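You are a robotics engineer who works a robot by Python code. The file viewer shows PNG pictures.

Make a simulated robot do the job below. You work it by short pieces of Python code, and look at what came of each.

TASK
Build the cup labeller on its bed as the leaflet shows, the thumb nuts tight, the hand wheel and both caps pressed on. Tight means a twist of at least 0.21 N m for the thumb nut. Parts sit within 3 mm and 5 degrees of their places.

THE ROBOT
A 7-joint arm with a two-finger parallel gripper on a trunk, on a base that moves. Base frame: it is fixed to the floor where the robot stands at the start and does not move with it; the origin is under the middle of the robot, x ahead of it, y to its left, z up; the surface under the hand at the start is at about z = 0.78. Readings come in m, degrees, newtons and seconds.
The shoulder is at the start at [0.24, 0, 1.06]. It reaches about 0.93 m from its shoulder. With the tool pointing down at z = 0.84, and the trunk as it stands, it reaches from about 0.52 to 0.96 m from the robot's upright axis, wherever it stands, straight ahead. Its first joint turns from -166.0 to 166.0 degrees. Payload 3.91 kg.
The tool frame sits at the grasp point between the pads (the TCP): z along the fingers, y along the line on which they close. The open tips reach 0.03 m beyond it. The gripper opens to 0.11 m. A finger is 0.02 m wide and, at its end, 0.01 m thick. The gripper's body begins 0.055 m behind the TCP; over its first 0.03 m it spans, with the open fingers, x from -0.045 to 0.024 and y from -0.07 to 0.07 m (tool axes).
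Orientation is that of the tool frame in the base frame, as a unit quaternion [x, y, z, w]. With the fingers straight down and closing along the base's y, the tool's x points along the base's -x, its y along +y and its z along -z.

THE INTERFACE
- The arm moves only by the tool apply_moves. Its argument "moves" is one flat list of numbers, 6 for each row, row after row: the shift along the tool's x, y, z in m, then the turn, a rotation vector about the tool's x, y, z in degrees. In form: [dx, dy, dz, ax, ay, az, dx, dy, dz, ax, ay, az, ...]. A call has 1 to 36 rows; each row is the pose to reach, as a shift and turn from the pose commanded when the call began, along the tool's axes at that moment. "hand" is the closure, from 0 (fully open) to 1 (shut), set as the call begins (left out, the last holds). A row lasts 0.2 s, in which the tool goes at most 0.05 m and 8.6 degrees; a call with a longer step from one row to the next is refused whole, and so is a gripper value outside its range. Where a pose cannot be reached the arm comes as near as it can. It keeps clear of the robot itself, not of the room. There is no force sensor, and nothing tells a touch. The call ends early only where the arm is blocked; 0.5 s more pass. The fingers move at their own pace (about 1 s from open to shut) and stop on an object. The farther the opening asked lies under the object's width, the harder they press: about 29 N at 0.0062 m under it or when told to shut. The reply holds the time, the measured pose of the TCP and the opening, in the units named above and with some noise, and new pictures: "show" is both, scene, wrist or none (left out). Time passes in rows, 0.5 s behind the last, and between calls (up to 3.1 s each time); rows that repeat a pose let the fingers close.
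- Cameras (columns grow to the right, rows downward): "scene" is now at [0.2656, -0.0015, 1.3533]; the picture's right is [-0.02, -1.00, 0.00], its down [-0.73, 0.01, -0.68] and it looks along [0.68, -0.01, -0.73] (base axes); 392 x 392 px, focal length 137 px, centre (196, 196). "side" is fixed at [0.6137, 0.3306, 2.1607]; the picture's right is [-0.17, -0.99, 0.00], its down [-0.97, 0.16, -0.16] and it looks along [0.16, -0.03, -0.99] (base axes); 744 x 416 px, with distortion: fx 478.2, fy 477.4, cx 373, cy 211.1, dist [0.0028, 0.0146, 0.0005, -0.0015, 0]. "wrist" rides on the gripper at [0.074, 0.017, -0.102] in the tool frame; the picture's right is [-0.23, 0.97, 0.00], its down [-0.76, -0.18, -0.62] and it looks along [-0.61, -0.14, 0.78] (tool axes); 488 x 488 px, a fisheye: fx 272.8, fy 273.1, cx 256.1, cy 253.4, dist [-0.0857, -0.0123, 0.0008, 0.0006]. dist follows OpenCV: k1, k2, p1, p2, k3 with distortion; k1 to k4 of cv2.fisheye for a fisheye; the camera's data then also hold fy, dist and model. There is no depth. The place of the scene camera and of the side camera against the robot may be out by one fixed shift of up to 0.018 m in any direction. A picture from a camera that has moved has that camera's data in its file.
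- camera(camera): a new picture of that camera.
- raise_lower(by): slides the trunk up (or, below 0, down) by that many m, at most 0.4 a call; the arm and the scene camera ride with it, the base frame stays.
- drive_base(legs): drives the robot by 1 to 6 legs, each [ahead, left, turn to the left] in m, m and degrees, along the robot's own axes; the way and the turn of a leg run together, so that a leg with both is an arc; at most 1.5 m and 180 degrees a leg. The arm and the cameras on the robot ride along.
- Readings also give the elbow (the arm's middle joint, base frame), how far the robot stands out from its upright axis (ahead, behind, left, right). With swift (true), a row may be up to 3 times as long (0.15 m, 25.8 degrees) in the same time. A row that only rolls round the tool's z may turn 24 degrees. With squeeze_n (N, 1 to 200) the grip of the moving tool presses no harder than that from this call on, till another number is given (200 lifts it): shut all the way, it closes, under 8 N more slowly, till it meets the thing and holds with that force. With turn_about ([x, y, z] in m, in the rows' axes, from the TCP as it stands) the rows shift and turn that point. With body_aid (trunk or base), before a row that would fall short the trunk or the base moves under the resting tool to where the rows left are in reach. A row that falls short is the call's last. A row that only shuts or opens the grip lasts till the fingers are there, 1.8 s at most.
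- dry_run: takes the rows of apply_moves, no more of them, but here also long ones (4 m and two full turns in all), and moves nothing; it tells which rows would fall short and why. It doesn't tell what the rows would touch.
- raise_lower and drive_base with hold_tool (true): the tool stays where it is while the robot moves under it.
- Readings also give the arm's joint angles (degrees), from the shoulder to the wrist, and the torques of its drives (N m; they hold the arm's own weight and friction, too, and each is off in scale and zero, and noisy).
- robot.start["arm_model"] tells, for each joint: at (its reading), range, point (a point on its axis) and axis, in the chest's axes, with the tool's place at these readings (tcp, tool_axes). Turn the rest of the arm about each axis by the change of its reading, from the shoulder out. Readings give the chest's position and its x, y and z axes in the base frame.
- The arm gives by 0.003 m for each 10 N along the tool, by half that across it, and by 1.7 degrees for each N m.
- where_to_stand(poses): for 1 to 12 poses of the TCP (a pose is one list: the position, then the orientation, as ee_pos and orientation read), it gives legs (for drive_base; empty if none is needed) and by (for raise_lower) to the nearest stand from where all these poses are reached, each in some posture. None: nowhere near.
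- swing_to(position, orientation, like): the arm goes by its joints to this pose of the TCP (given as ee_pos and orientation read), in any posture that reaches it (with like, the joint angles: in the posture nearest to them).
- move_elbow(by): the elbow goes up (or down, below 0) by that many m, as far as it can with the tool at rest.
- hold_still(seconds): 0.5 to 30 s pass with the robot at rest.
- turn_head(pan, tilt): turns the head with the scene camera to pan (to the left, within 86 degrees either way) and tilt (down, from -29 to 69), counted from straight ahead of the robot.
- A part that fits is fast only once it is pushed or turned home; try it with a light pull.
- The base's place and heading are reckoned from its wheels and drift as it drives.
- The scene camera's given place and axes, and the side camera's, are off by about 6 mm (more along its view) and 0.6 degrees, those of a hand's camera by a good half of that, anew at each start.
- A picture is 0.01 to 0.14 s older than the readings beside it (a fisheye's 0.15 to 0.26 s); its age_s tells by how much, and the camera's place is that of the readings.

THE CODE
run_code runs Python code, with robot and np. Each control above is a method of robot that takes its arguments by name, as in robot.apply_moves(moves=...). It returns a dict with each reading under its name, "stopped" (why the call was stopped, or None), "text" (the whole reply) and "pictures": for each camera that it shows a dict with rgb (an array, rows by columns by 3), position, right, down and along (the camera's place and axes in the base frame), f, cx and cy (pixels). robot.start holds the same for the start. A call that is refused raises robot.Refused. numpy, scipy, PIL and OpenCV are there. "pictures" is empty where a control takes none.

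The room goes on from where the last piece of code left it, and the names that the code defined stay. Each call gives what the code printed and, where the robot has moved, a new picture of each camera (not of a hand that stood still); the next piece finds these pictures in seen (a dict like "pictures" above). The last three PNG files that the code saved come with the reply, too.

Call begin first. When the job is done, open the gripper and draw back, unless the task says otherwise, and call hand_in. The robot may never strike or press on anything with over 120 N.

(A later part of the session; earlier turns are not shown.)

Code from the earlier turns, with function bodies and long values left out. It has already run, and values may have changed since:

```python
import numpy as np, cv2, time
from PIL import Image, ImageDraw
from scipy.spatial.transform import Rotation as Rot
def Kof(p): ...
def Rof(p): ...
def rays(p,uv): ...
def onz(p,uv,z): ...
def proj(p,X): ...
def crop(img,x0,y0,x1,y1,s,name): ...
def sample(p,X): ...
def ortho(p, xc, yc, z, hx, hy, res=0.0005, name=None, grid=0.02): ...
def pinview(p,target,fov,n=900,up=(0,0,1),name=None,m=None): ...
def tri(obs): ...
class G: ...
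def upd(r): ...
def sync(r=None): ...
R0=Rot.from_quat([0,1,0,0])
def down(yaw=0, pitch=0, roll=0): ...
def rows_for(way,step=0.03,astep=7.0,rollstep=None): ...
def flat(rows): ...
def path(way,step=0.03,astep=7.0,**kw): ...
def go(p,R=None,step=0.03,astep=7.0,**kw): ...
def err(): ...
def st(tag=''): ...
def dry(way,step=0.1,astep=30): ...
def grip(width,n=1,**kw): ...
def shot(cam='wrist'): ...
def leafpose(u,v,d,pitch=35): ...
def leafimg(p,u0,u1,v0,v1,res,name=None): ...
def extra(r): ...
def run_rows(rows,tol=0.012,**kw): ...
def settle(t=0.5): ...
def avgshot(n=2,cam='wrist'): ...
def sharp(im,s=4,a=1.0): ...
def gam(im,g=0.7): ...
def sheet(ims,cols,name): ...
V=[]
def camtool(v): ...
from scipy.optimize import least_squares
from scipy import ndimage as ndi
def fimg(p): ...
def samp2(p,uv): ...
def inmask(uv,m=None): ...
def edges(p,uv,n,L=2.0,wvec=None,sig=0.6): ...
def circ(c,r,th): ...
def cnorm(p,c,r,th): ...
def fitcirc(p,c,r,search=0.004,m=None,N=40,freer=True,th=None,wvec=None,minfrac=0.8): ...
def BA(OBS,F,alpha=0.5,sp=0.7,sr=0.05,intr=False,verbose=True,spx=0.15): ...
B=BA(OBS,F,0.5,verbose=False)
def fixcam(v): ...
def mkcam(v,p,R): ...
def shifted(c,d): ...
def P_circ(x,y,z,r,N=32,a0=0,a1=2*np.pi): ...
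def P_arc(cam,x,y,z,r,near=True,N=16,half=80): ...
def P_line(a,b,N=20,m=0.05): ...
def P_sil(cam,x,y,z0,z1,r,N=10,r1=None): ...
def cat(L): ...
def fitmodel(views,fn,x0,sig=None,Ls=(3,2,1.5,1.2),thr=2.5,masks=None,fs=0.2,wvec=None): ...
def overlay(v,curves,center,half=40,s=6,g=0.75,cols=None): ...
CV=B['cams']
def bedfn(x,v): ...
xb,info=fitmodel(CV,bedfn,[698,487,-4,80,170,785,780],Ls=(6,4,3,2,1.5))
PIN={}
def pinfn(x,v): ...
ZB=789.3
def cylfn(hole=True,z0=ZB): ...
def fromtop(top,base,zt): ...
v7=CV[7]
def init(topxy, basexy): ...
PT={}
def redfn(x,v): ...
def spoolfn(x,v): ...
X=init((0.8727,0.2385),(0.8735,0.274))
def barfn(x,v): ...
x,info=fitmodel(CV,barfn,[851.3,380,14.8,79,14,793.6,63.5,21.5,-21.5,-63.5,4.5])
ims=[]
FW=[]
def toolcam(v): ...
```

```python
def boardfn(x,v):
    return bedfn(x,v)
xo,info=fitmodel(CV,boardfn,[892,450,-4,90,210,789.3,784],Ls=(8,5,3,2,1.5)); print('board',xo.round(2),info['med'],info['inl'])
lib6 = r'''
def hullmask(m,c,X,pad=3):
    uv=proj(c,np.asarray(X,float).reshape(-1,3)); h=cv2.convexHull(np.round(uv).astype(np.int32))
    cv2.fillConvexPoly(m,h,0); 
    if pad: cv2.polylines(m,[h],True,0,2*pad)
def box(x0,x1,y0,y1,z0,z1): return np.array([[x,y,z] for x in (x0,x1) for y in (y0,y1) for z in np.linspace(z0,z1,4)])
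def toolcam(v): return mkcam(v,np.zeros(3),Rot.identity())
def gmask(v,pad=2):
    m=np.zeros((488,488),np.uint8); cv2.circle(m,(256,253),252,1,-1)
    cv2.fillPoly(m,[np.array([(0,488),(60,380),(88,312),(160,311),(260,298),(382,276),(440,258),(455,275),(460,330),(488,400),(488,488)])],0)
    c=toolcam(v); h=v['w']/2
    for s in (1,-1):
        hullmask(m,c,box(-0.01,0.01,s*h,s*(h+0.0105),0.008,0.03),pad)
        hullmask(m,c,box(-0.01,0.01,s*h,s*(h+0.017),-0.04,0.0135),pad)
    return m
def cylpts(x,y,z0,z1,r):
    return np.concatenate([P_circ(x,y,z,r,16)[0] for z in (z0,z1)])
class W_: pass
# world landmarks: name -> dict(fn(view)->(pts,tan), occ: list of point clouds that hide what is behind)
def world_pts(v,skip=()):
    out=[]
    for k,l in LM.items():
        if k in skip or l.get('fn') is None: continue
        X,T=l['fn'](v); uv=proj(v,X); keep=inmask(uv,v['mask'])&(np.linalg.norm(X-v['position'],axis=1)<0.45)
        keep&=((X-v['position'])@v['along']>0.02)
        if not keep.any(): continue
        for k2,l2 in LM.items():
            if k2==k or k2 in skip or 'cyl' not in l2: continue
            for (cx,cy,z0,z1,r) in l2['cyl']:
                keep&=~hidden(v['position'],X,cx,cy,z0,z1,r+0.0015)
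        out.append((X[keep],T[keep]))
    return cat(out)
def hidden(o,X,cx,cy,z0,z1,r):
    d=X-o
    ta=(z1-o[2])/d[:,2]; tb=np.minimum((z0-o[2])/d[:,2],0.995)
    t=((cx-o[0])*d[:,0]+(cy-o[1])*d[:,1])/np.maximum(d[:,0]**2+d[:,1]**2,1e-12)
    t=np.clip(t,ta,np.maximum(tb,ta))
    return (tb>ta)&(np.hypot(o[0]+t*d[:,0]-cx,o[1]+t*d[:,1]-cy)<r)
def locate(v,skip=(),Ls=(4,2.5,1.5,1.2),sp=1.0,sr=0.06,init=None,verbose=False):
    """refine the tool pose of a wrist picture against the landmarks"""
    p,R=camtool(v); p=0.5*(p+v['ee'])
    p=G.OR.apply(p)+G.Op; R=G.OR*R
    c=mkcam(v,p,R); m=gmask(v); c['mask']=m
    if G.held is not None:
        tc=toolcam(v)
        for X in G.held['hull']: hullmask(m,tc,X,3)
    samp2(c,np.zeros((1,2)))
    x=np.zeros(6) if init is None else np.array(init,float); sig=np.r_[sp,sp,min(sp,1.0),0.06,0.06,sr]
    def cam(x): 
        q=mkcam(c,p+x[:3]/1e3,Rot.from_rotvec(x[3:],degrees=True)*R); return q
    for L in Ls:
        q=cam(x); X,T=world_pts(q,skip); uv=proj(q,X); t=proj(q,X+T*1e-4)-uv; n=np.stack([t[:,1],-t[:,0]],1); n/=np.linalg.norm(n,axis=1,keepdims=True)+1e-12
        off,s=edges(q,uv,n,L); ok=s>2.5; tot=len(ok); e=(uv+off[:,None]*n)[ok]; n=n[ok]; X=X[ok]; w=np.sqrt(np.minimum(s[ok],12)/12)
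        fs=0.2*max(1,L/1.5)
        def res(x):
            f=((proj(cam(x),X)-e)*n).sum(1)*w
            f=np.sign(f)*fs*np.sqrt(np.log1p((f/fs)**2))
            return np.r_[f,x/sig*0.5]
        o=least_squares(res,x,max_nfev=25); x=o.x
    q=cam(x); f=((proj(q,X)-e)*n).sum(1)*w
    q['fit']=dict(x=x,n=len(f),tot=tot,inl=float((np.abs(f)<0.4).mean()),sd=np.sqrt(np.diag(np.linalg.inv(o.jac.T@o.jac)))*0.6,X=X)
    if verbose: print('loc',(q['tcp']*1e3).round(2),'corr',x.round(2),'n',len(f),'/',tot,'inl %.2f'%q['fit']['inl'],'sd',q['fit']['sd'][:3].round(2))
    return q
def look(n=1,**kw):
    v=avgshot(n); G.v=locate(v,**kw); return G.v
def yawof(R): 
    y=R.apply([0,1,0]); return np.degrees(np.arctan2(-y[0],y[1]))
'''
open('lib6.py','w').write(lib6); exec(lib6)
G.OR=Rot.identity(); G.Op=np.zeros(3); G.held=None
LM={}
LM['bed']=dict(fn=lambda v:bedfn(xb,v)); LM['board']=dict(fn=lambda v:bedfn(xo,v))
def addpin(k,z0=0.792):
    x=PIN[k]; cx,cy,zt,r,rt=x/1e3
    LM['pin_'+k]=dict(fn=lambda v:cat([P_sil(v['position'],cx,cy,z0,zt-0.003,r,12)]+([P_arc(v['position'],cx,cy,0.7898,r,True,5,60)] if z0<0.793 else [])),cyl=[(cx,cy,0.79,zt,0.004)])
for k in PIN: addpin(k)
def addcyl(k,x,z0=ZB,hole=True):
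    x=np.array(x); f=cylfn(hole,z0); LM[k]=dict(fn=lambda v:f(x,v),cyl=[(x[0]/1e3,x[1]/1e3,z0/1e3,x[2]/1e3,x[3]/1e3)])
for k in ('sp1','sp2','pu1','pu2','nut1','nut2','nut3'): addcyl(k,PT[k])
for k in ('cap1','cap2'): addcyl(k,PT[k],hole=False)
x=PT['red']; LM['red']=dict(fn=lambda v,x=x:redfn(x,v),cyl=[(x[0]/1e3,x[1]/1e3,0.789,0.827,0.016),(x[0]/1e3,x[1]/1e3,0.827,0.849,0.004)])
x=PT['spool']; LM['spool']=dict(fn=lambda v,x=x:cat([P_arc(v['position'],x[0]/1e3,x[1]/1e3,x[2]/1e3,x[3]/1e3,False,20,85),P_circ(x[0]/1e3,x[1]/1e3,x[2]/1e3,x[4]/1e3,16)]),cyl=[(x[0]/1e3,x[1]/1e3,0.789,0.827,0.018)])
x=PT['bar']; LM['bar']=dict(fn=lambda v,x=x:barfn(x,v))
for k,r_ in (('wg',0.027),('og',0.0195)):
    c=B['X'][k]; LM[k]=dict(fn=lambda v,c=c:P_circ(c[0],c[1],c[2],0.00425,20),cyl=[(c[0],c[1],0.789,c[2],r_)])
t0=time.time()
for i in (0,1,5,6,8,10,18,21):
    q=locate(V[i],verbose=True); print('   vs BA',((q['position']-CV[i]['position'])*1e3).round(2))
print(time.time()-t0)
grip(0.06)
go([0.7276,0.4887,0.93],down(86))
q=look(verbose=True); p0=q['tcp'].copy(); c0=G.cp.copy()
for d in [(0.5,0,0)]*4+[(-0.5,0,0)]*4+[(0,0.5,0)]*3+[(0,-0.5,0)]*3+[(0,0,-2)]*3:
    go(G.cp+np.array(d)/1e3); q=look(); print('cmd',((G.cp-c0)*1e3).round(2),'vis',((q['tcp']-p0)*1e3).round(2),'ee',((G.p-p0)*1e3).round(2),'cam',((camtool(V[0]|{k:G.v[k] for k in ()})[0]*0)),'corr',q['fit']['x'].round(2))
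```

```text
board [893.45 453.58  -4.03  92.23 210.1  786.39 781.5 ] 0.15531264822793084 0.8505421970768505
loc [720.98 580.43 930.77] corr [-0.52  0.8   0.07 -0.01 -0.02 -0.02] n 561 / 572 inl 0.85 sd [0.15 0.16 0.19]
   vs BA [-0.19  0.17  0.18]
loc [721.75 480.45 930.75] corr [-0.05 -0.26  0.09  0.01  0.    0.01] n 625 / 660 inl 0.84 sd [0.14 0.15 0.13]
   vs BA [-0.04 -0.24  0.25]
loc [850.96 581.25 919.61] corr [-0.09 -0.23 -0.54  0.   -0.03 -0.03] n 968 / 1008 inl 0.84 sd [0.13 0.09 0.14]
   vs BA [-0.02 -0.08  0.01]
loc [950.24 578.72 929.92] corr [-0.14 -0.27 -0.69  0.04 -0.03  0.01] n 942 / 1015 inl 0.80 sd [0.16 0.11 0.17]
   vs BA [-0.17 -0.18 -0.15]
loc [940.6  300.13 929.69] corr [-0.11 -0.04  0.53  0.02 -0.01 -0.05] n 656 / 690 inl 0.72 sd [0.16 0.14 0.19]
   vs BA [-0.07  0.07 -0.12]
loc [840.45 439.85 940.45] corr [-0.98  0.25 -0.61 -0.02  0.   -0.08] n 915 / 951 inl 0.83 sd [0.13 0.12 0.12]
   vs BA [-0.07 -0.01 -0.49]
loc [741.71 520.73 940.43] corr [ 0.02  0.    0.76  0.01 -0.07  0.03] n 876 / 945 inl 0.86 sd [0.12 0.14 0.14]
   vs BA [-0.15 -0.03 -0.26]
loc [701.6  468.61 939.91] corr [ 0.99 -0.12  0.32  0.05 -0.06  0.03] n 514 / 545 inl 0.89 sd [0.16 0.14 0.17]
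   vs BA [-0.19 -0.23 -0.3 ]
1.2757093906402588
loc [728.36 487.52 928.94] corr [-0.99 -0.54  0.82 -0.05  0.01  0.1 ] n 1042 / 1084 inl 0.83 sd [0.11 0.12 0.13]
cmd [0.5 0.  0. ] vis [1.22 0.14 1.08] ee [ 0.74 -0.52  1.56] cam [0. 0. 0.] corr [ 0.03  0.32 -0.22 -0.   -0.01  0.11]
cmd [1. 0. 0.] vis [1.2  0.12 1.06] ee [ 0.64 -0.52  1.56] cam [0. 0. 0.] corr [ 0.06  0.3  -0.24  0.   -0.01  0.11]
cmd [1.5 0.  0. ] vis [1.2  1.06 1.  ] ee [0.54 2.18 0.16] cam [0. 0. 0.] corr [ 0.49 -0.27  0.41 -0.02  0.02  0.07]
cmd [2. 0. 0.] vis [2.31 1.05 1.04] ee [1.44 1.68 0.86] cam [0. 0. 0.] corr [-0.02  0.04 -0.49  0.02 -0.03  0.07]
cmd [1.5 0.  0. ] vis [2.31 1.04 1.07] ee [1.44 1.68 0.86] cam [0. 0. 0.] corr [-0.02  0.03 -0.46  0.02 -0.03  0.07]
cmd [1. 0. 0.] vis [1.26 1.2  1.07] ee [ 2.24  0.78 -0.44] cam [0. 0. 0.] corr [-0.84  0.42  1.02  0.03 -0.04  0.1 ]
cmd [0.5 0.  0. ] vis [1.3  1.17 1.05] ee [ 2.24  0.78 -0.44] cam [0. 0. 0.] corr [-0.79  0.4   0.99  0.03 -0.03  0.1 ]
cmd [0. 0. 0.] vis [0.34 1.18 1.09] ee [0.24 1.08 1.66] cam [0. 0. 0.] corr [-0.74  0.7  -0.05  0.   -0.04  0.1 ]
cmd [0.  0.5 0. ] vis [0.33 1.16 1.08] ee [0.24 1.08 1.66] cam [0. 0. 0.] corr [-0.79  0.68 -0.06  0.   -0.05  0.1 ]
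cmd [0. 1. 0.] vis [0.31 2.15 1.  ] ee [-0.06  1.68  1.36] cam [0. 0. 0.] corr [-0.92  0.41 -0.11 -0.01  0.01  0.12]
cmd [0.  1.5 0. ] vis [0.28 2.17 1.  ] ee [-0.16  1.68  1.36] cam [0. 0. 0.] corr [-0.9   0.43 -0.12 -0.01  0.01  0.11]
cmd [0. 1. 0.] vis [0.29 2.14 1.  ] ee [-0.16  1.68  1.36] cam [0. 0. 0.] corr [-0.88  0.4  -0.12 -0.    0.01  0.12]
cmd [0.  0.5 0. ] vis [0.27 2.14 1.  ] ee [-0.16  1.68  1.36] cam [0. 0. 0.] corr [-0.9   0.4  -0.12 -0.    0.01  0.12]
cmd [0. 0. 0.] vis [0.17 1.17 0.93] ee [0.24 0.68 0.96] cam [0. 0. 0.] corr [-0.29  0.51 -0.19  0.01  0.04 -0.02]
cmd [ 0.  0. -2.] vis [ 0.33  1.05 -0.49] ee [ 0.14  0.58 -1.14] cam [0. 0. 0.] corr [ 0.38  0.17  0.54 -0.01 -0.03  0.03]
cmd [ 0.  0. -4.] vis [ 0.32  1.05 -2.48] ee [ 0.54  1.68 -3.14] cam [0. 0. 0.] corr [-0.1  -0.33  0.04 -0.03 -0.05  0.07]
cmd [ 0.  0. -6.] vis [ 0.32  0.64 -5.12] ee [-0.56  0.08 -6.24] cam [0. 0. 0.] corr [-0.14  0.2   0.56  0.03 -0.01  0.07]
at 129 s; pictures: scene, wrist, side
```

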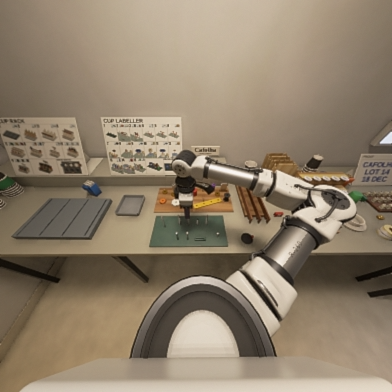

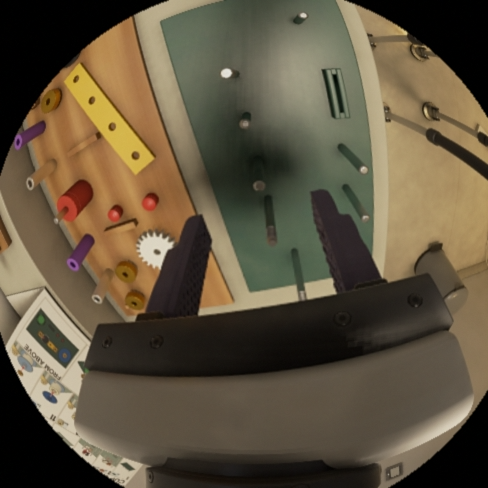

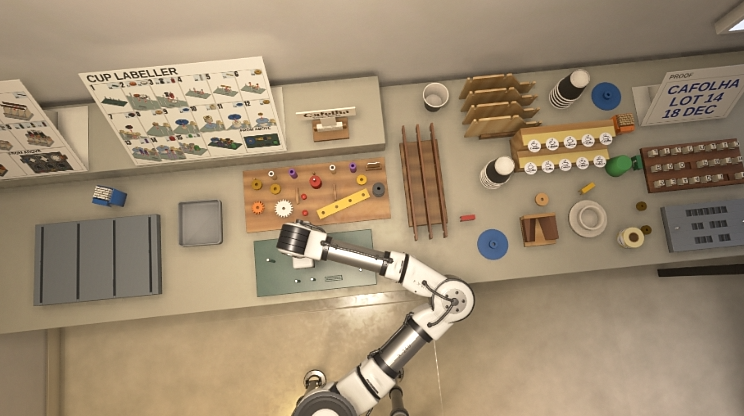

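```python
xo,info=fitmodel(CV,boardfn,[893,453.5,-4.03,90,210,789.3,784],Ls=(3,2,1.5)); print('board',xo.round(2),info['med'],info['inl'])
def cz(x,v): return cylfn(True,x[5])(x,v)
for k in ('pu1','pu2'):
    x,info=fitmodel(CV,cz,np.r_[PT[k],789.3],Ls=(2,1.5)); print(k,x.round(2))
sheet([overlay(CV[i],[bedfn(xo,CV[i])],(256,170),half=200,s=2)[150:] for i in (5,3,17,10)],2,'a.png')
c0=G.cp.copy(); p0=G.v['tcp'].copy()
for dx in (0,0,0.3,0.6,0.9,0.6,0.3,0):
    t=c0+[dx/1e3,0,0]
    path([(t+[0,0,0.004],None),(t,None)]); q=look(); print('hop cmd',((G.cp-c0)*1e3).round(2),'vis-cmd',((q['tcp']-p0-G.cp+c0)*1e3).round(2),G.q)
for i in range(8):
    go(G.cp+[0,0,-0.002]); q=look(); print('down cmd',((G.cp-c0)*1e3).round(2),'vis-cmd',((q['tcp']-p0-G.cp+c0)*1e3).round(2),(q['R']*G.cR.inv()).as_rotvec(degrees=True).round(2))
```

```text
board [893.45 453.58  -4.03  92.23 210.1  786.39 781.5 ] 0.15511773846402888 0.8513449740443606
pu1 [959.47 507.83 837.22   9.25   4.12 788.09]
pu2 [947.11 334.53 837.2    9.24   4.08 788.14]
hop cmd [0. 0. 0.] vis-cmd [ 0.   -0.08  0.59] [ 58.3  95.2 -82.7 127.3  98.9 -92.5 -20.4]
hop cmd [0. 0. 0.] vis-cmd [-0.85  1.1   0.79] [ 58.2  95.2 -82.6 127.4  98.9 -92.6 -20.1]
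hop cmd [0.3 0.  0. ] vis-cmd [-1.25  0.02  0.54] [ 58.3  95.1 -82.6 127.4  98.8 -92.6 -20.2]
hop cmd [0.6 0.  0. ] vis-cmd [-0.61 -0.02  1.09] [ 58.3  95.1 -82.5 127.2  98.8 -92.7 -20.3]
hop cmd [0.9 0.  0. ] vis-cmd [-1.01  0.    0.75] [ 58.3  95.  -82.6 127.2  98.7 -92.8 -20.3]
hop cmd [0.6 0.  0. ] vis-cmd [-0.41  0.5   0.42] [ 58.2  94.7 -83.5 127.4  98.  -92.2 -20.2]
hop cmd [0.3 0.  0. ] vis-cmd [-0.09  0.57  0.82] [ 58.2  94.7 -83.4 127.4  98.  -92.3 -20.2]
hop cmd [0. 0. 0.] vis-cmd [-0.87  0.68  0.24] [ 58.3  94.6 -83.4 127.6  97.9 -92.3 -20.1]
down cmd [ 0.  0. -2.] vis-cmd [-0.99 -0.34  0.18] [ 0.21  0.18 -0.09]
down cmd [ 0.  0. -4.] vis-cmd [-0.38 -0.44  0.65] [ 0.16  0.2  -0.09]
down cmd [ 0.  0. -6.] vis-cmd [-0.41 -0.5   0.63] [ 0.2   0.18 -0.09]
down cmd [ 0.  0. -8.] vis-cmd [-0.34  0.48  1.05] [ 0.18  0.16 -0.1 ]
down cmd [  0.   0. -10.] vis-cmd [-0.28  0.35  0.6 ] [ 0.22  0.18 -0.07]
down cmd [  0.   0. -12.] vis-cmd [-0.27  0.4   0.58] [ 0.21  0.19 -0.08]
down cmd [  0.   0. -14.] vis-cmd [-0.37  0.47  0.47] [ 0.19  0.13 -0.09]
down cmd [  0.   0. -16.] vis-cmd [-0.25  0.41  0.59] [ 0.24  0.18 -0.09]
at 148 s; pictures: scene, wrist, side, a.png
```

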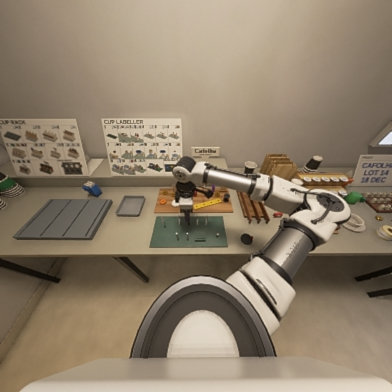

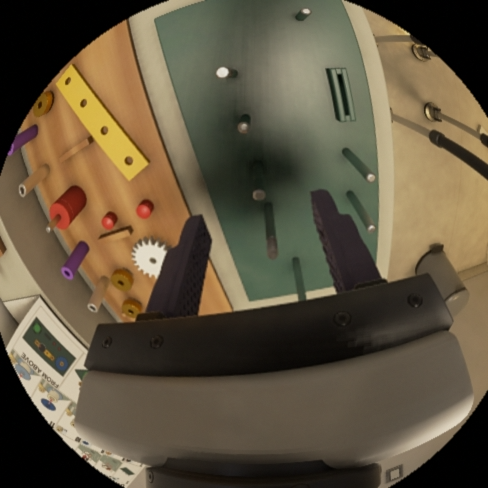

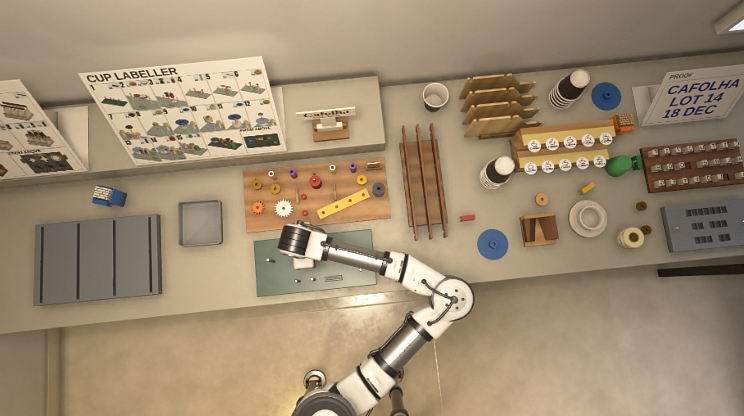

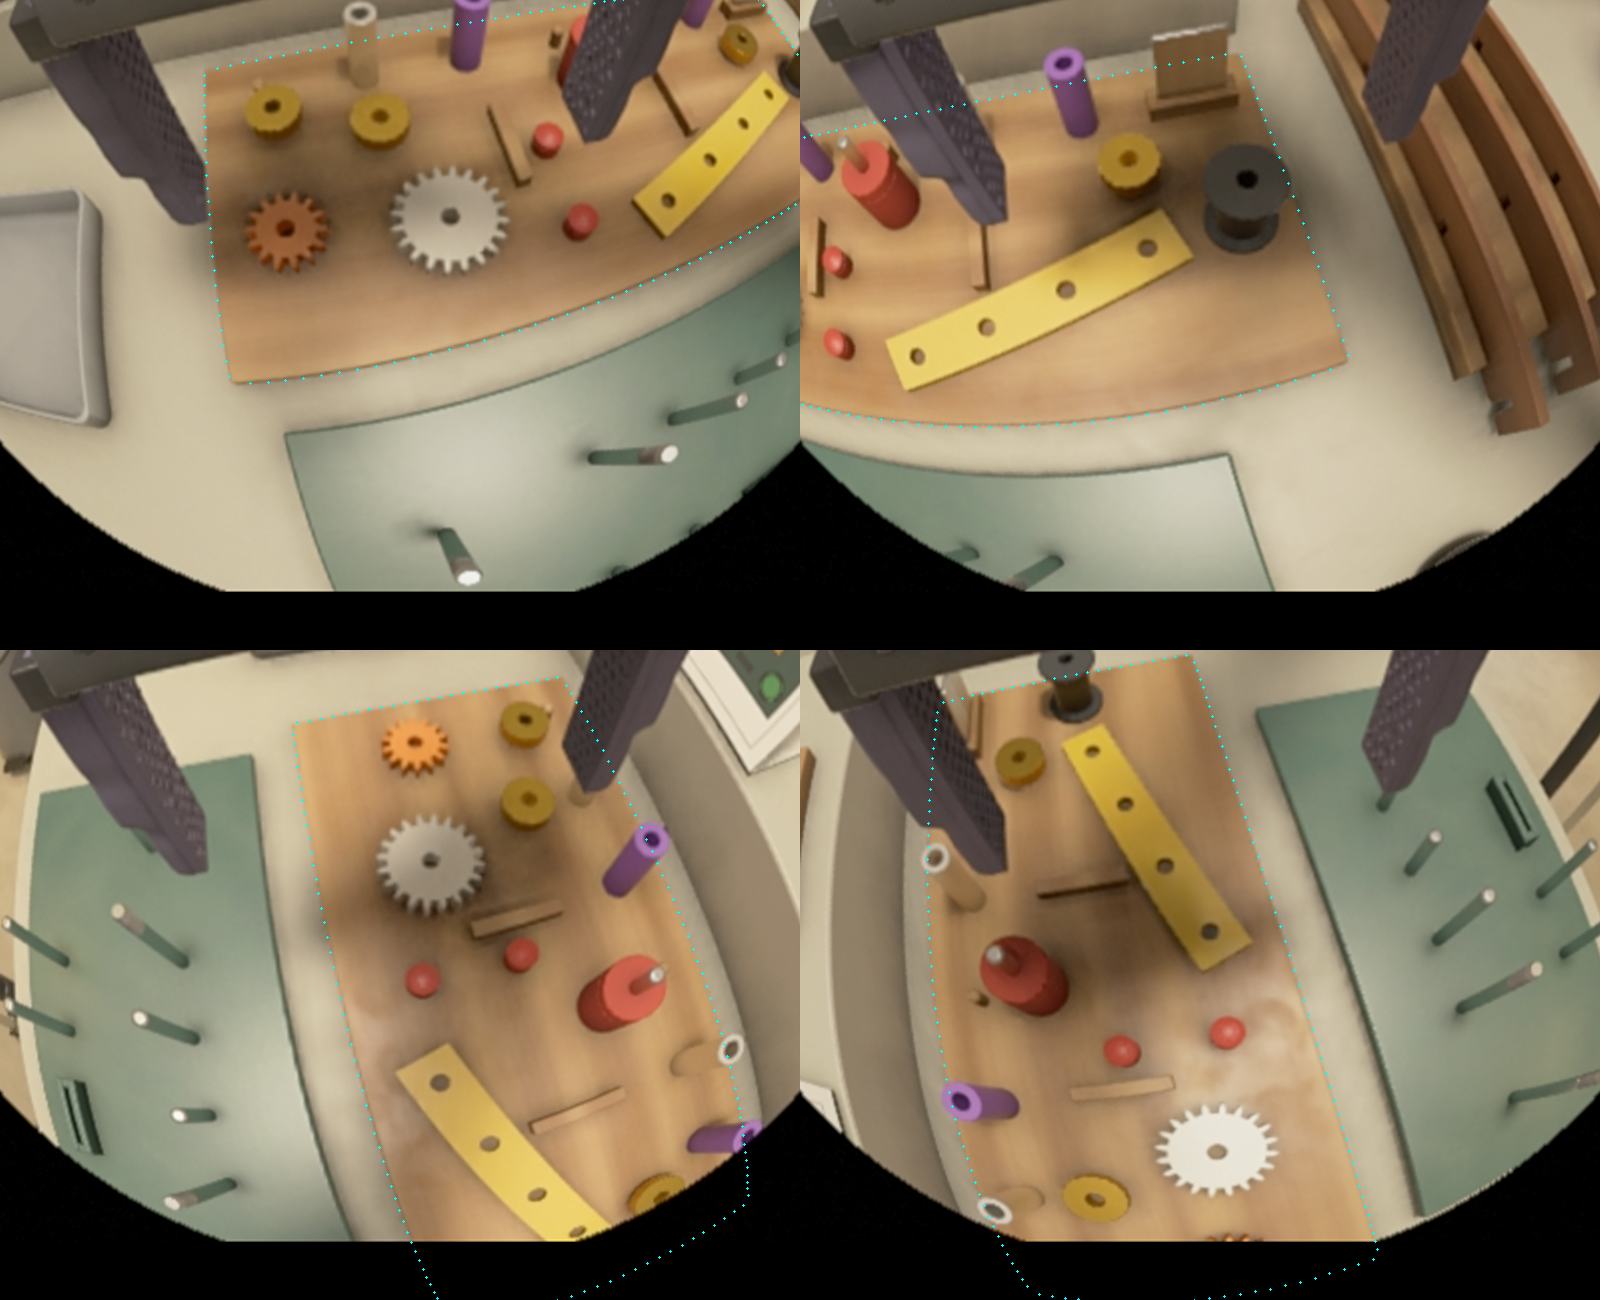

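```python
ZB=787.5; ZBED=789.7
lib7 = r'''
def resync(v=None):
    v=v or G.v; G.cp=G.OR.inv().apply(v['tcp']-G.Op); G.cR=G.OR.inv()*v['R']
def W2O(p,R=None): return G.OR.inv().apply(np.asarray(p,float)-G.Op),(None if R is None else G.OR.inv()*R)
def cmdw(): return G.OR.apply(G.cp)+G.Op, G.OR*G.cR
def gow(p,R=None,**kw):
    a,b=W2O(p,R); return go(a,b,**kw)
def pathw(way,**kw): return path([W2O(w[0],w[1])+tuple(w[2:]) for w in way],**kw)
def servo(p,R,tol=0.55,ztol=0.6,n=5,skip=(),step=0.01,quiet=False,atol=0.15):
    p=np.asarray(p,float); gow(p,R,step=step)
    for i in range(n+1):
        v=look(skip=skip); e=(v['tcp']-p)*1e3; a=(v['R']*R.inv()).as_rotvec(degrees=True)
        good=abs(e[0])<=tol and abs(e[1])<=tol and abs(e[2])<=ztol and np.abs(a).max()<atol
        if good or i==n: break
        if v['fit']['inl']<0.55 or np.abs(e).max()>6: print('bad locate',e,v['fit']['inl']); raise RuntimeError('locate')
        d=np.where(np.abs(e)>np.array([tol,tol,ztol])*0.8,-e,0)/1e3
        go(G.cp+G.OR.inv().apply(d),G.OR.inv()*Rot.from_rotvec(-a,degrees=True)*G.OR*G.cR)
    # relabel the tracked command as the wanted pose
    G.cp,G.cR=W2O(p,R)
    if not quiet: print('servo it',i,'err',e.round(2),'ang',a.round(2),'inl %.2f'%v['fit']['inl'],'n',v['fit']['n'],'sd',v['fit']['sd'][:3].round(2))
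    return v
def handcam(v):
    c=mkcam(v,np.zeros(3),R0); c['mask']=gmask(v,1); return c
def tilted(fn):
    """fn(cam)->(pts,tan) in the part's frame (origin at its foot). x: x,y,z mm, tilt about x,y, yaw deg"""
    def f(x,v):
        R=Rot.from_rotvec([x[3],x[4],0],degrees=True)*Rot.from_euler('z',x[5],degrees=True); o=np.array(x[:3])/1e3
        X,T=fn(R.inv().apply(v['position']-o)); return R.apply(X)+o,R.apply(T)
    return f
def M_cyl(r,h,rh=None,top=True,foot=True,sil=True):
    r/=1e3; h/=1e3
    def fn(cam):
        L=[]
        if top: L.append(P_circ(0,0,h,r,32))
        if sil: L.append(P_sil(cam,0,0,0.001,h-0.001,r,8))
        if foot: L.append(P_arc(cam,0,0,0,r,True,14,75))
        if rh: L.append(P_circ(0,0,h,rh/1e3,28))
        return cat(L)
    return fn
def inhand(v=None,x0=None,sig=None,Ls=(3,2,1.5,1.2),quiet=False):
    v=v or G.v; H=G.held; c=handcam(v)
    x,info=fitmodel([c],tilted(H['fn']),H['x'] if x0 is None else x0,sig=H['sig'] if sig is None else sig,Ls=Ls,thr=2.0)
    if not quiet: print('inhand',x.round(2),'n',info['n'],'inl %.2f'%info['inl'],'w',v['w'])
    return x,overlay(c,[tilted(H['fn'])(x,c)],np.r_[x[:2],x[2]+H['h']/2]/1e3,half=H.get('half',60),s=300/H.get('half',60))
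def sethull():
    H=G.held; x=H['x']
    H['hull']=[R0.inv().apply(cylpts(x[0]/1e3,x[1]/1e3,(x[2]+a)/1e3,(x[2]+b)/1e3,r/1e3)) for a,b,r in H['cyl']]
def hold(name,fn,h,cyl,zfoot,sig=(3,3,0.01,0.01,0.01,0.01),xy=None,half=60,yaw=0):
    """just after closing: set up the held part; zfoot = world z of its foot (mm)"""
    v=G.v; Rh=v['R']*R0.inv()
    o=Rh.inv().apply(np.r_[xy,zfoot]/1e3-v['tcp'])*1e3
    G.held=dict(name=name,fn=fn,h=h,cyl=cyl,x=np.r_[o,0,0,yaw],sig=np.array(sig,float),half=half); sethull()
    print('expected in hand',o.round(2))
def tcp_for(xy,zfoot,R):
    """tool place that puts the held part's foot centre at xy,zfoot (mm)"""
    return np.r_[xy,zfoot]/1e3-(R*R0.inv()).apply(G.held['x'][:3]/1e3)
def foot(v=None,x=None):
    v=v or G.v; x=G.held['x'] if x is None else x
    return (v['tcp']+(v['R']*R0.inv()).apply(np.array(x[:3])/1e3))*1e3
def zoom(v=None,half=110,s=4,g=0.7,c=(262,205),curves=()):
    return overlay(v or G.v,curves,c,half=half,s=s,g=g)
def save(im,name='a.png'): Image.fromarray(np.asarray(im)).save(name)
SAFE=0.95
def travel(xy,R,z=None,step=0.035):
    z=z or SAFE; p,_=cmdw()
    way=[]
    if p[2]<z-0.001: way.append(([p[0],p[1],z],None,0.025))
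    way.append(([xy[0],xy[1],z],R,step)); pathw(way)
def torq(n=4):
    T=[]
    for i in range(n): T.append(settle()['joint torques'])
    return np.mean(T,0)
'''
open('lib7.py','w').write(lib7); exec(lib7)
# refresh the board landmarks for the corrected board height
for k in ('sp1','sp2','pu1','pu2','nut1','nut2','nut3'):
    PT[k],info=fitmodel(CV,cylfn(True,ZB),PT[k],Ls=(2,1.5,1.2)); addcyl(k,PT[k],ZB); print(k,PT[k].round(2),round(info['inl'],2))
for k in ('cap1','cap2'):
    PT[k],info=fitmodel(CV,cylfn(False,ZB),PT[k],Ls=(2,1.5,1.2)); addcyl(k,PT[k],ZB,False); print(k,PT[k].round(2),round(info['inl'],2))
x,info=fitmodel(CV,redfn,PT['red'],Ls=(2,1.5,1.2)); PT['red']=x; print(x.round(2),info['inl']); LM['red']['fn']=lambda v,x=x:redfn(x,v)
resync()
og=B['X']['og']; R=down(-0.42)
travel(og[:2],R); grip(0.050)
servo([og[0],og[1],0.845],R,step=0.02)
v=servo([og[0],og[1],0.8195],R,step=0.008)
save(zoom())
```

```text
sp1 [963.77 565.72 838.03   7.94   4.18] 0.84
sp2 [951.33 392.28 838.17   7.91   4.16] 0.83
pu1 [959.61 507.87 837.08   9.21   4.13] 0.9
pu2 [947.25 334.44 837.06   9.2    4.09] 0.87
nut1 [949.76 618.78 800.47  14.96   4.11] 0.76
nut2 [927.53 567.16 800.87  14.74   4.32] 0.68
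nut3 [910.83 315.56 800.92  14.83   4.13] 0.73
cap1 [843.52 493.24 799.23   7.85   4.3 ] 0.87
cap2 [891.6  489.26 799.14   7.83   4.3 ] 0.86
[924.22 447.64 826.83  15.81 848.82   3.79] 0.832953682611997
servo it 5 err [-1.16 -0.49  0.12] ang [ 0.08 -0.07  0.24] inl 0.81 n 620 sd [0.12 0.1  0.17]
servo it 5 err [0.02 0.1  0.26] ang [-0.2   0.18 -0.28] inl 0.80 n 518 sd [0.1  0.09 0.15]
at 165 s; pictures: scene, wrist, side, a.png
```

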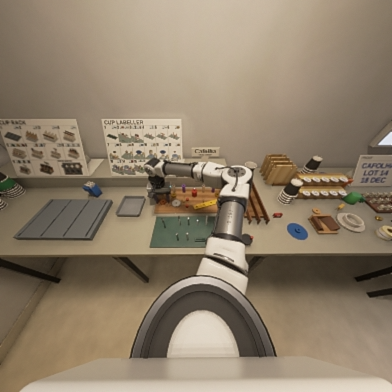

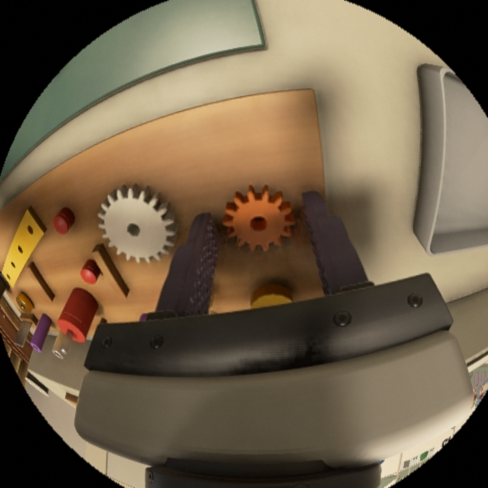

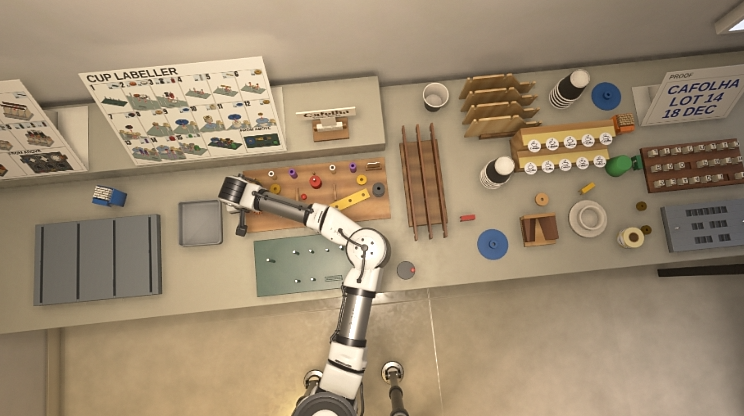

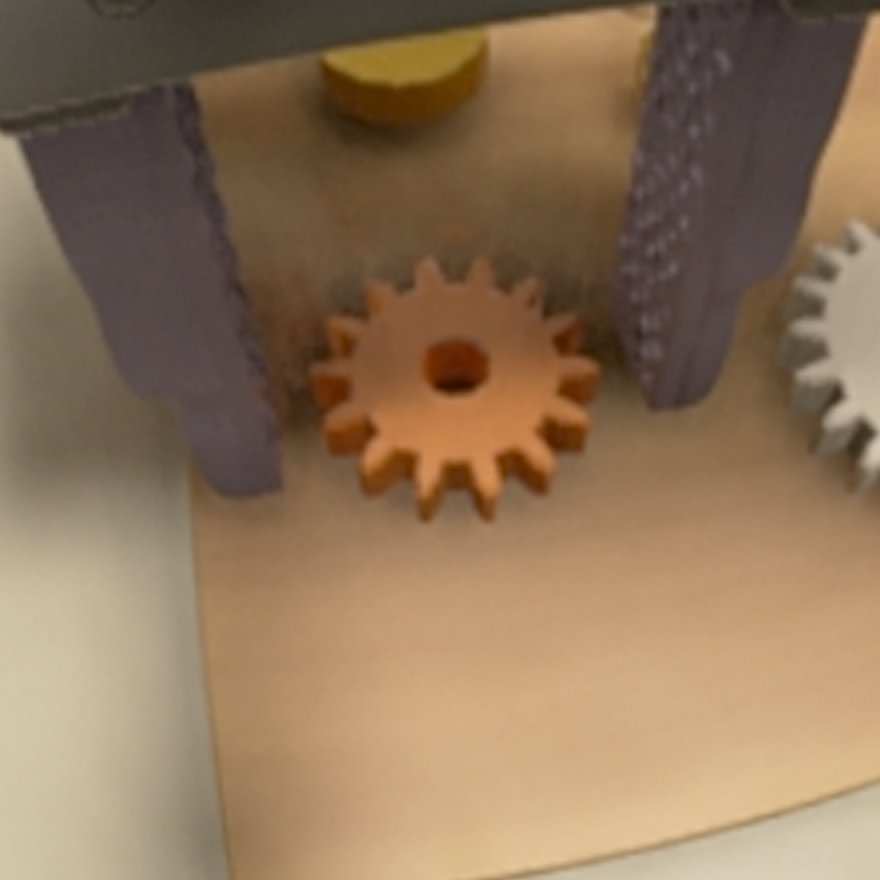

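```python
lib8 = r'''
def servo(p,R,tol=0.55,ztol=0.6,n=5,skip=(),step=0.01,quiet=False,atol=0.35):
    p=np.asarray(p,float); gow(p,R,step=step)
    for i in range(n+1):
        v=look(skip=skip); e=(v['tcp']-p)*1e3; a=(v['R']*R.inv()).as_rotvec(degrees=True)
        T=np.array([tol,tol,ztol]); good=(np.abs(e)<=T).all() and np.abs(a).max()<atol
        if good or i==n: break
        if v['fit']['inl']<0.55 or np.abs(e).max()>6: print('bad locate',e,v['fit']['inl']); raise RuntimeError('locate')
        d=np.where(np.abs(e)>T,-e*(1 if i==0 else 0.75),0)/1e3; da=np.where(np.abs(a)>=atol,-a*0.8,0)
        go(G.cp+G.OR.inv().apply(d),G.OR.inv()*Rot.from_rotvec(da,degrees=True)*G.OR*G.cR)
    G.cp,G.cR=W2O(p,R)
    if not quiet: print('servo it',i,'err',e.round(2),'ang',a.round(2),'inl %.2f'%v['fit']['inl'],'n',v['fit']['n'],'sd',v['fit']['sd'][:3].round(2))
    return v
def close(n=200):
    r=robot.apply_moves(moves=[0.]*6,hand=1.0,squeeze_n=n); upd(r); settle(); print('closed w',G.w,extra(r))
def up(d,step=0.006):
    p,R=cmdw(); gow(p+[0,0,d],None,step=step)
def teeth(c,ctr,rr,n,ch):
    th=np.radians(np.arange(0,360,0.5)); uv=proj(c,circ(ctr,rr,th)); ok=inmask(uv,c.get('mask')); s=samp2(c,uv)[:,ch]
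    s=s-ndi.uniform_filter1d(s,int(720/n),mode='wrap'); f=(s*np.exp(1j*n*th))[ok].sum()
    return np.degrees(np.angle(f))/n
'''
open('lib8.py','w').write(lib8); exec(lib8)
del LM['og']
close(25); look(verbose=True)
hold('og',M_cyl(14.4,9.6,4.25,top=False,foot=False,sil=False),9.6,[(0,10,20)],ZB,xy=og[:2]*1e3)
x1,im1=inhand()
up(0.02); look(verbose=True); x2,im2=inhand(x0=x1); G.held['x']=x2; sethull()
print('tooth phase in hand',teeth(handcam(G.v),np.r_[x2[:2],x2[2]+9.6]/1e3,0.0165,14,0))
sheet([im1,im2],2,'a.png')
```

```text
closed w 0.0374 []
loc [882.42 625.37 819.75] corr [-0.64  0.18  0.    0.    0.04  0.07] n 499 / 589 inl 0.82 sd [0.1  0.1  0.16]
expected in hand [  0.08   0.02 -32.25]
inhand [ -0.38  -0.   -32.25  -0.    -0.    -0.  ] n 24 inl 0.58 w 0.0374
loc [882.57 624.46 839.79] corr [-0.93  0.33  0.07 -0.05  0.06  0.12] n 587 / 669 inl 0.81 sd [0.11 0.11 0.16]
inhand [ -0.4    0.01 -32.25  -0.    -0.    -0.  ] n 25 inl 0.68 w 0.0374
tooth phase in hand 0.13133700514726918
at 169 s; pictures: scene, wrist, side, a.png
```

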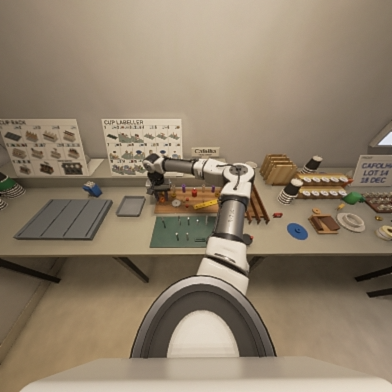

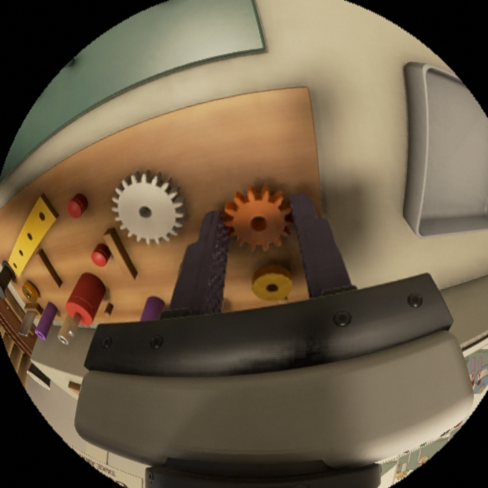

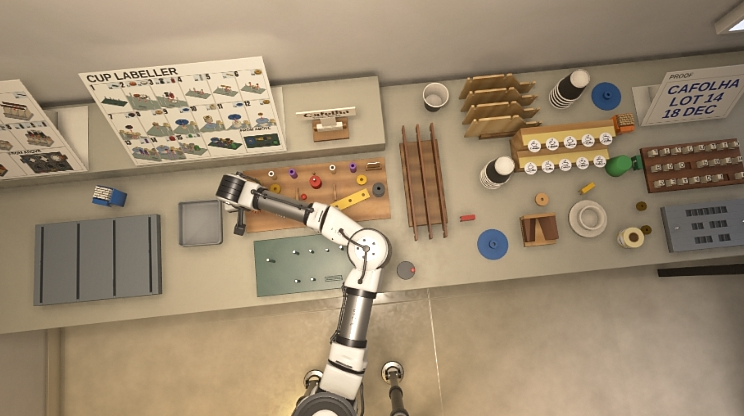

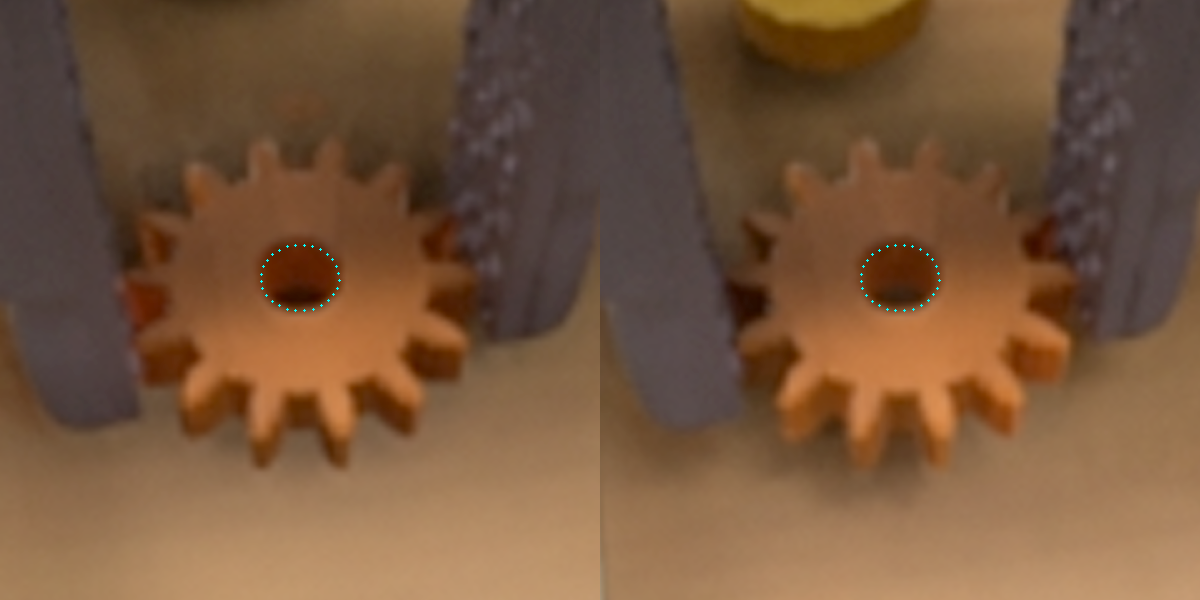

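```python
o=fitcirc(handcam(G.v),np.r_[x2[:2],x2[2]+9.6]/1e3,0.0045,search=0,m=gmask(G.v,1)); print(o)
G.held['fn']=M_cyl(14.4,9.6,o['r']*1e3,top=False,foot=False,sil=False); G.held['x'][:2]=o['c'][:2]*1e3
R=down(85.96); pin=PIN['p2']
t=tcp_for(pin[:2],pin[2]+3,R); print(t)
travel(t[:2],R)
servo(t+[0,0,0.012],R,step=0.015,tol=1,ztol=1)
v=servo(t,R,step=0.005); x,im=inhand(); print('foot',foot(),'pin',pin[:3])
sheet([zoom(half=100,s=3,curves=[pinfn(pin,v)]),im],2,'a.png')
```

```text
{'c': array([ 0.0001,  0.    , -0.0226]), 'r': np.float64(0.004600790197457954), 'uv': array([258.4171, 223.485 ]), 'rms': 0.34783517075606274, 'frac': 1.0, 's': 21.218178730204237}
[0.7276 0.4886 0.8864]
servo it 0 err [0.85 0.12 0.72] ang [-0.17  0.22 -0.15] inl 0.84 n 823 sd [0.09 0.1  0.12]
servo it 1 err [-0.38 -0.04  0.07] ang [-0.14  0.24 -0.15] inl 0.85 n 764 sd [0.08 0.09 0.12]
inhand [  0.02   0.52 -32.25  -0.    -0.     0.  ] n 26 inl 0.50 w 0.0374
foot [727.0738 488.5675 854.1737] pin [727.5908 488.6803 851.1068]
at 177 s; pictures: scene, wrist, side, a.png
```

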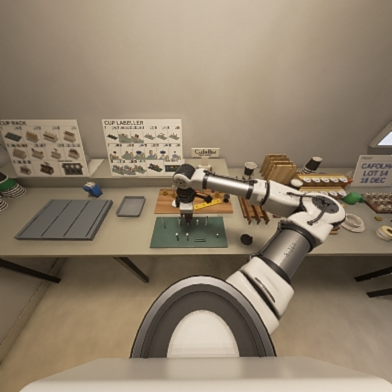

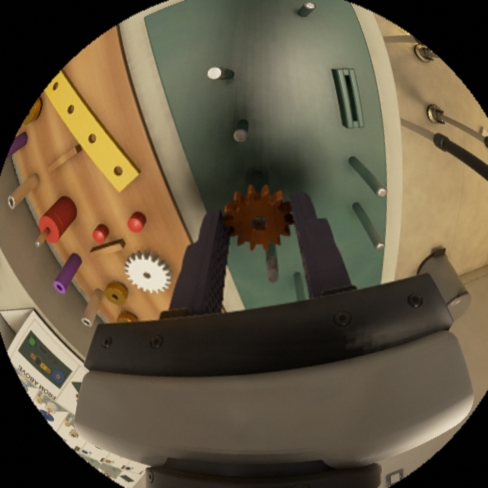

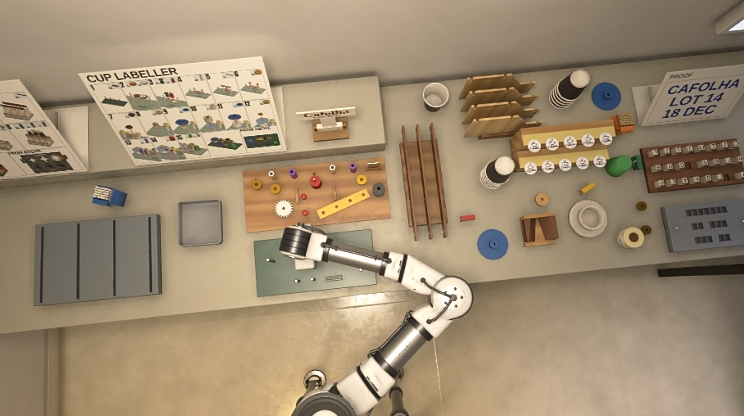

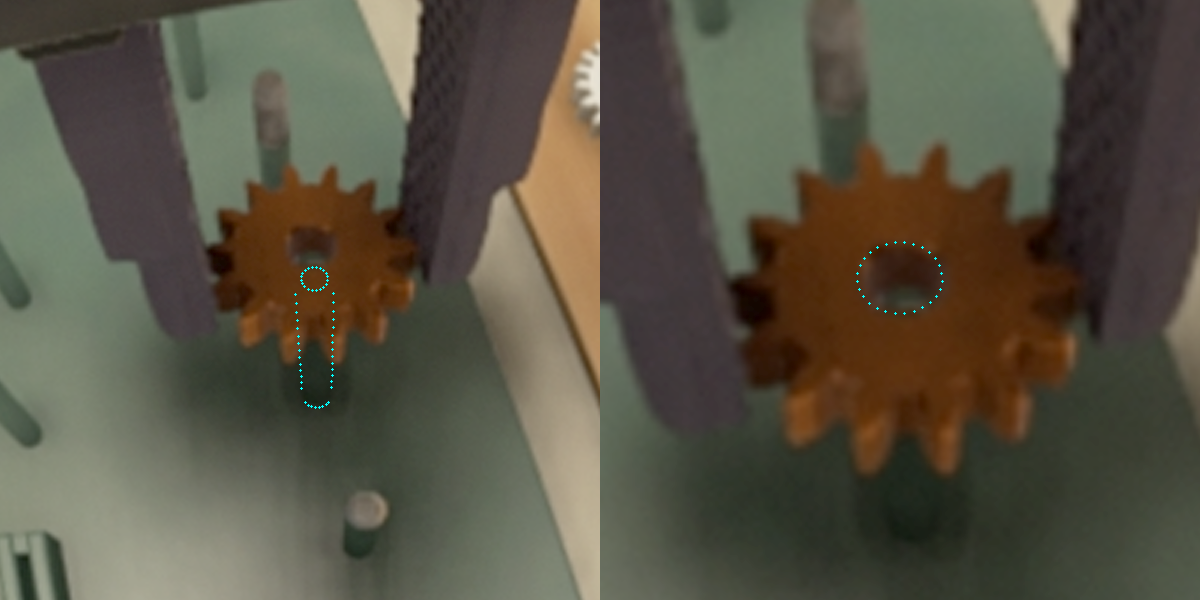

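```python
lib9 = r'''
def lower(xy,zs,R,maxlag=1.7,step=0.003,skip=(),fix=0.75):
    """lower the held part's foot through heights zs (mm); stops if the hand lags"""
    for z in zs:
        t=tcp_for(xy,z,R); gow(t,R,step=step); v=look(skip=skip); e=(v['tcp']-t)*1e3; a=(v['R']*R.inv()).as_rotvec(degrees=True)
        print('foot z %.1f'%z,'err',e.round(2),'ang',a.round(2),'w',G.w,'tq',np.array(G.r['joint torques']),'inl %.2f'%v['fit']['inl'])
        if e[2]>maxlag: print('LAG'); return False
        if fix and np.abs(e[:2]).max()>fix and np.abs(e[:2]).max()<3:
            d=np.r_[np.where(np.abs(e[:2])>fix,e[:2]*0.8,0),0]/1e3; G.cp=G.cp+G.OR.inv().apply(d)
    return True
'''
open('lib9.py','w').write(lib9); exec(lib9)
ok=lower(pin[:2],[pin[2],pin[2]-2.5,pin[2]-5,pin[2]-10,pin[2]-16],R)
x,im=inhand()
sheet([zoom(half=100,s=3),im],2,'a.png')
```

```text
foot z 851.1 err [-0.32 -0.02 -0.09] ang [-0.13  0.24 -0.14] w 0.0374 tq [ 0.38 12.97  8.39 -0.13 -0.04 -0.1  -0.02] inl 0.86
foot z 848.6 err [-0.33  0.02 -0.13] ang [-0.16  0.24 -0.15] w 0.0374 tq [ 0.22 12.92  8.16  0.01  0.01 -0.06 -0.04] inl 0.84
foot z 846.1 err [-0.25  0.01 -0.19] ang [-0.16  0.27 -0.14] w 0.0374 tq [ 0.5  13.2   8.18 -0.01 -0.01 -0.08 -0.07] inl 0.85
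foot z 841.1 err [-0.37 -0.25  0.43] ang [ 0.01  0.02 -0.12] w 0.0374 tq [ 1.13 12.46  7.04  0.4   0.31 -0.69 -0.1 ] inl 0.85
foot z 835.1 err [ 0.   -0.39 -0.45] ang [-0.01  0.22 -0.1 ] w 0.0374 tq [ 1.36 13.15  7.54 -0.79 -0.13 -0.71 -0.1 ] inl 0.83
inhand [ -0.43  -0.32 -32.25  -0.    -0.    -0.  ] n 22 inl 0.73 w 0.0374
at 183 s; pictures: scene, wrist, side, a.png
```

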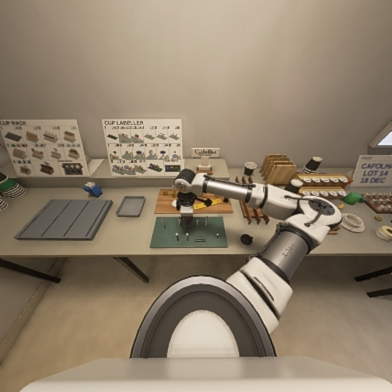

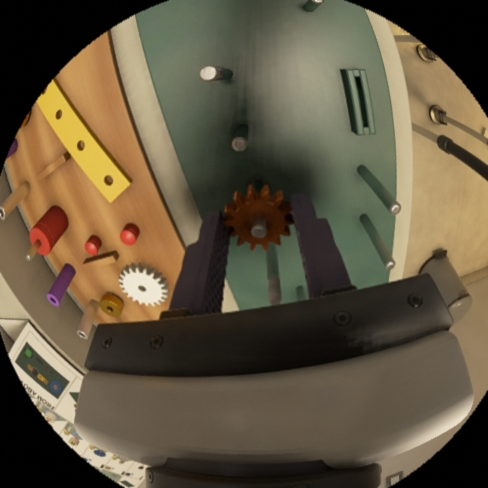

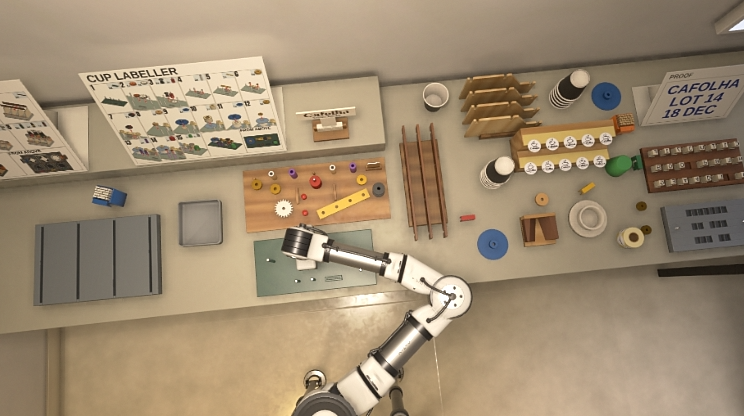

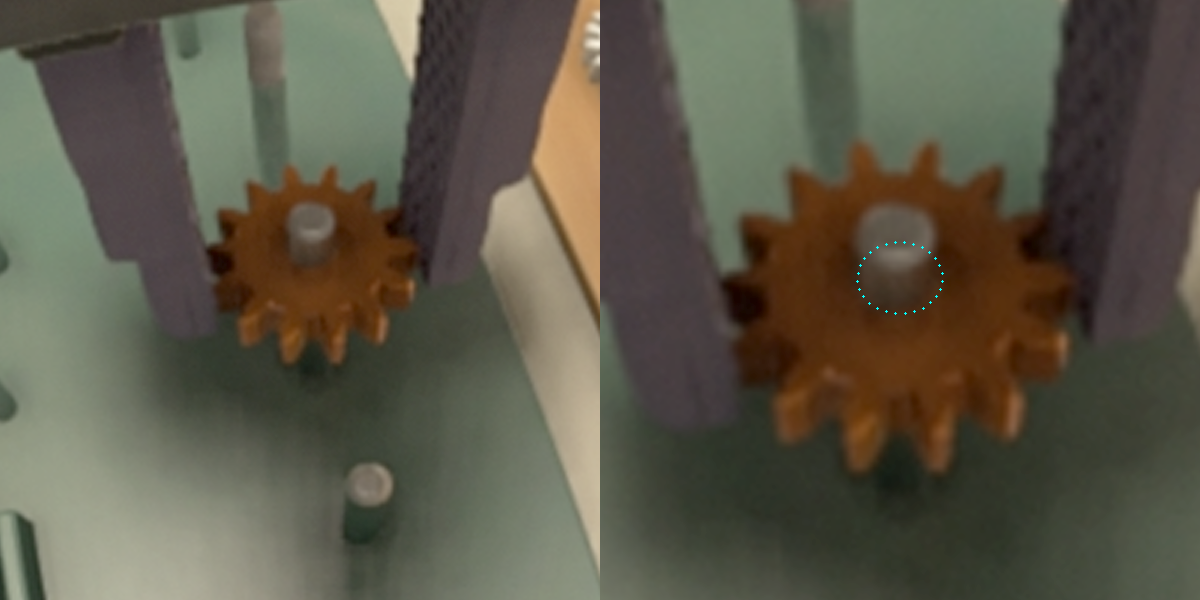

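```python
ok=lower(pin[:2],[825,812,800,793,790],R,step=0.004)
def release(w,rise=0.0):
    grip(w); settle(); G.held=None
    if rise: up(rise)
if ok:
    release(0.048); v=look(verbose=True); save(zoom(half=100,s=4),'a.png'); up(0.075,0.01); v=look(verbose=True)
    print('orange phase',teeth(v,np.r_[pin[:2],799.5]/1e3,0.0165,14,0),'want',(-94.04+12.857)%25.714-12.857)
    o=fitcirc(v,np.r_[pin[:2],799.5]/1e3,0.0145,search=0,m=v['mask'])
```

```text
foot z 825.0 err [ 0.14 -0.3   0.05] ang [-0.17  0.26 -0.16] w 0.0374 tq [ 0.21 13.17  8.73  0.15  0.03 -0.06 -0.03] inl 0.83
foot z 812.0 err [ 0.03 -0.43 -0.01] ang [-0.    0.22 -0.1 ] w 0.0374 tq [ 1.27 12.94  7.24  0.23 -0.14 -0.62 -0.13] inl 0.84
foot z 800.0 err [ 0.1  -0.45  0.02] ang [ 0.04  0.25 -0.11] w 0.0374 tq [ 1.47 13.36  7.82  0.63 -0.15 -0.69 -0.04] inl 0.83
foot z 793.0 err [ 0.17 -0.38  0.25] ang [-0.07  0.17 -0.13] w 0.0374 tq [ 1.58 13.16  7.38  0.6  -0.18 -0.59 -0.14] inl 0.87
foot z 790.0 err [ 0.14 -0.39  1.4 ] ang [-0.05  0.05 -0.11] w 0.0374 tq [ 1.37 13.17  6.4   0.28 -0.18 -0.7  -0.04] inl 0.87
loc [727.74 487.03 821.91] corr [ 0.08 -0.25 -0.96 -0.06  0.02 -0.01] n 485 / 531 inl 0.83 sd [0.05 0.06 0.1 ]
loc [727.07 488.04 897.45] corr [-0.07  0.13 -0.02 -0.02  0.01  0.06] n 857 / 905 inl 0.84 sd [0.09 0.1  0.12]
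orange phase 9.203269542433711 want 8.815999999999988
at 193 s; pictures: scene, wrist, side, a.png
```

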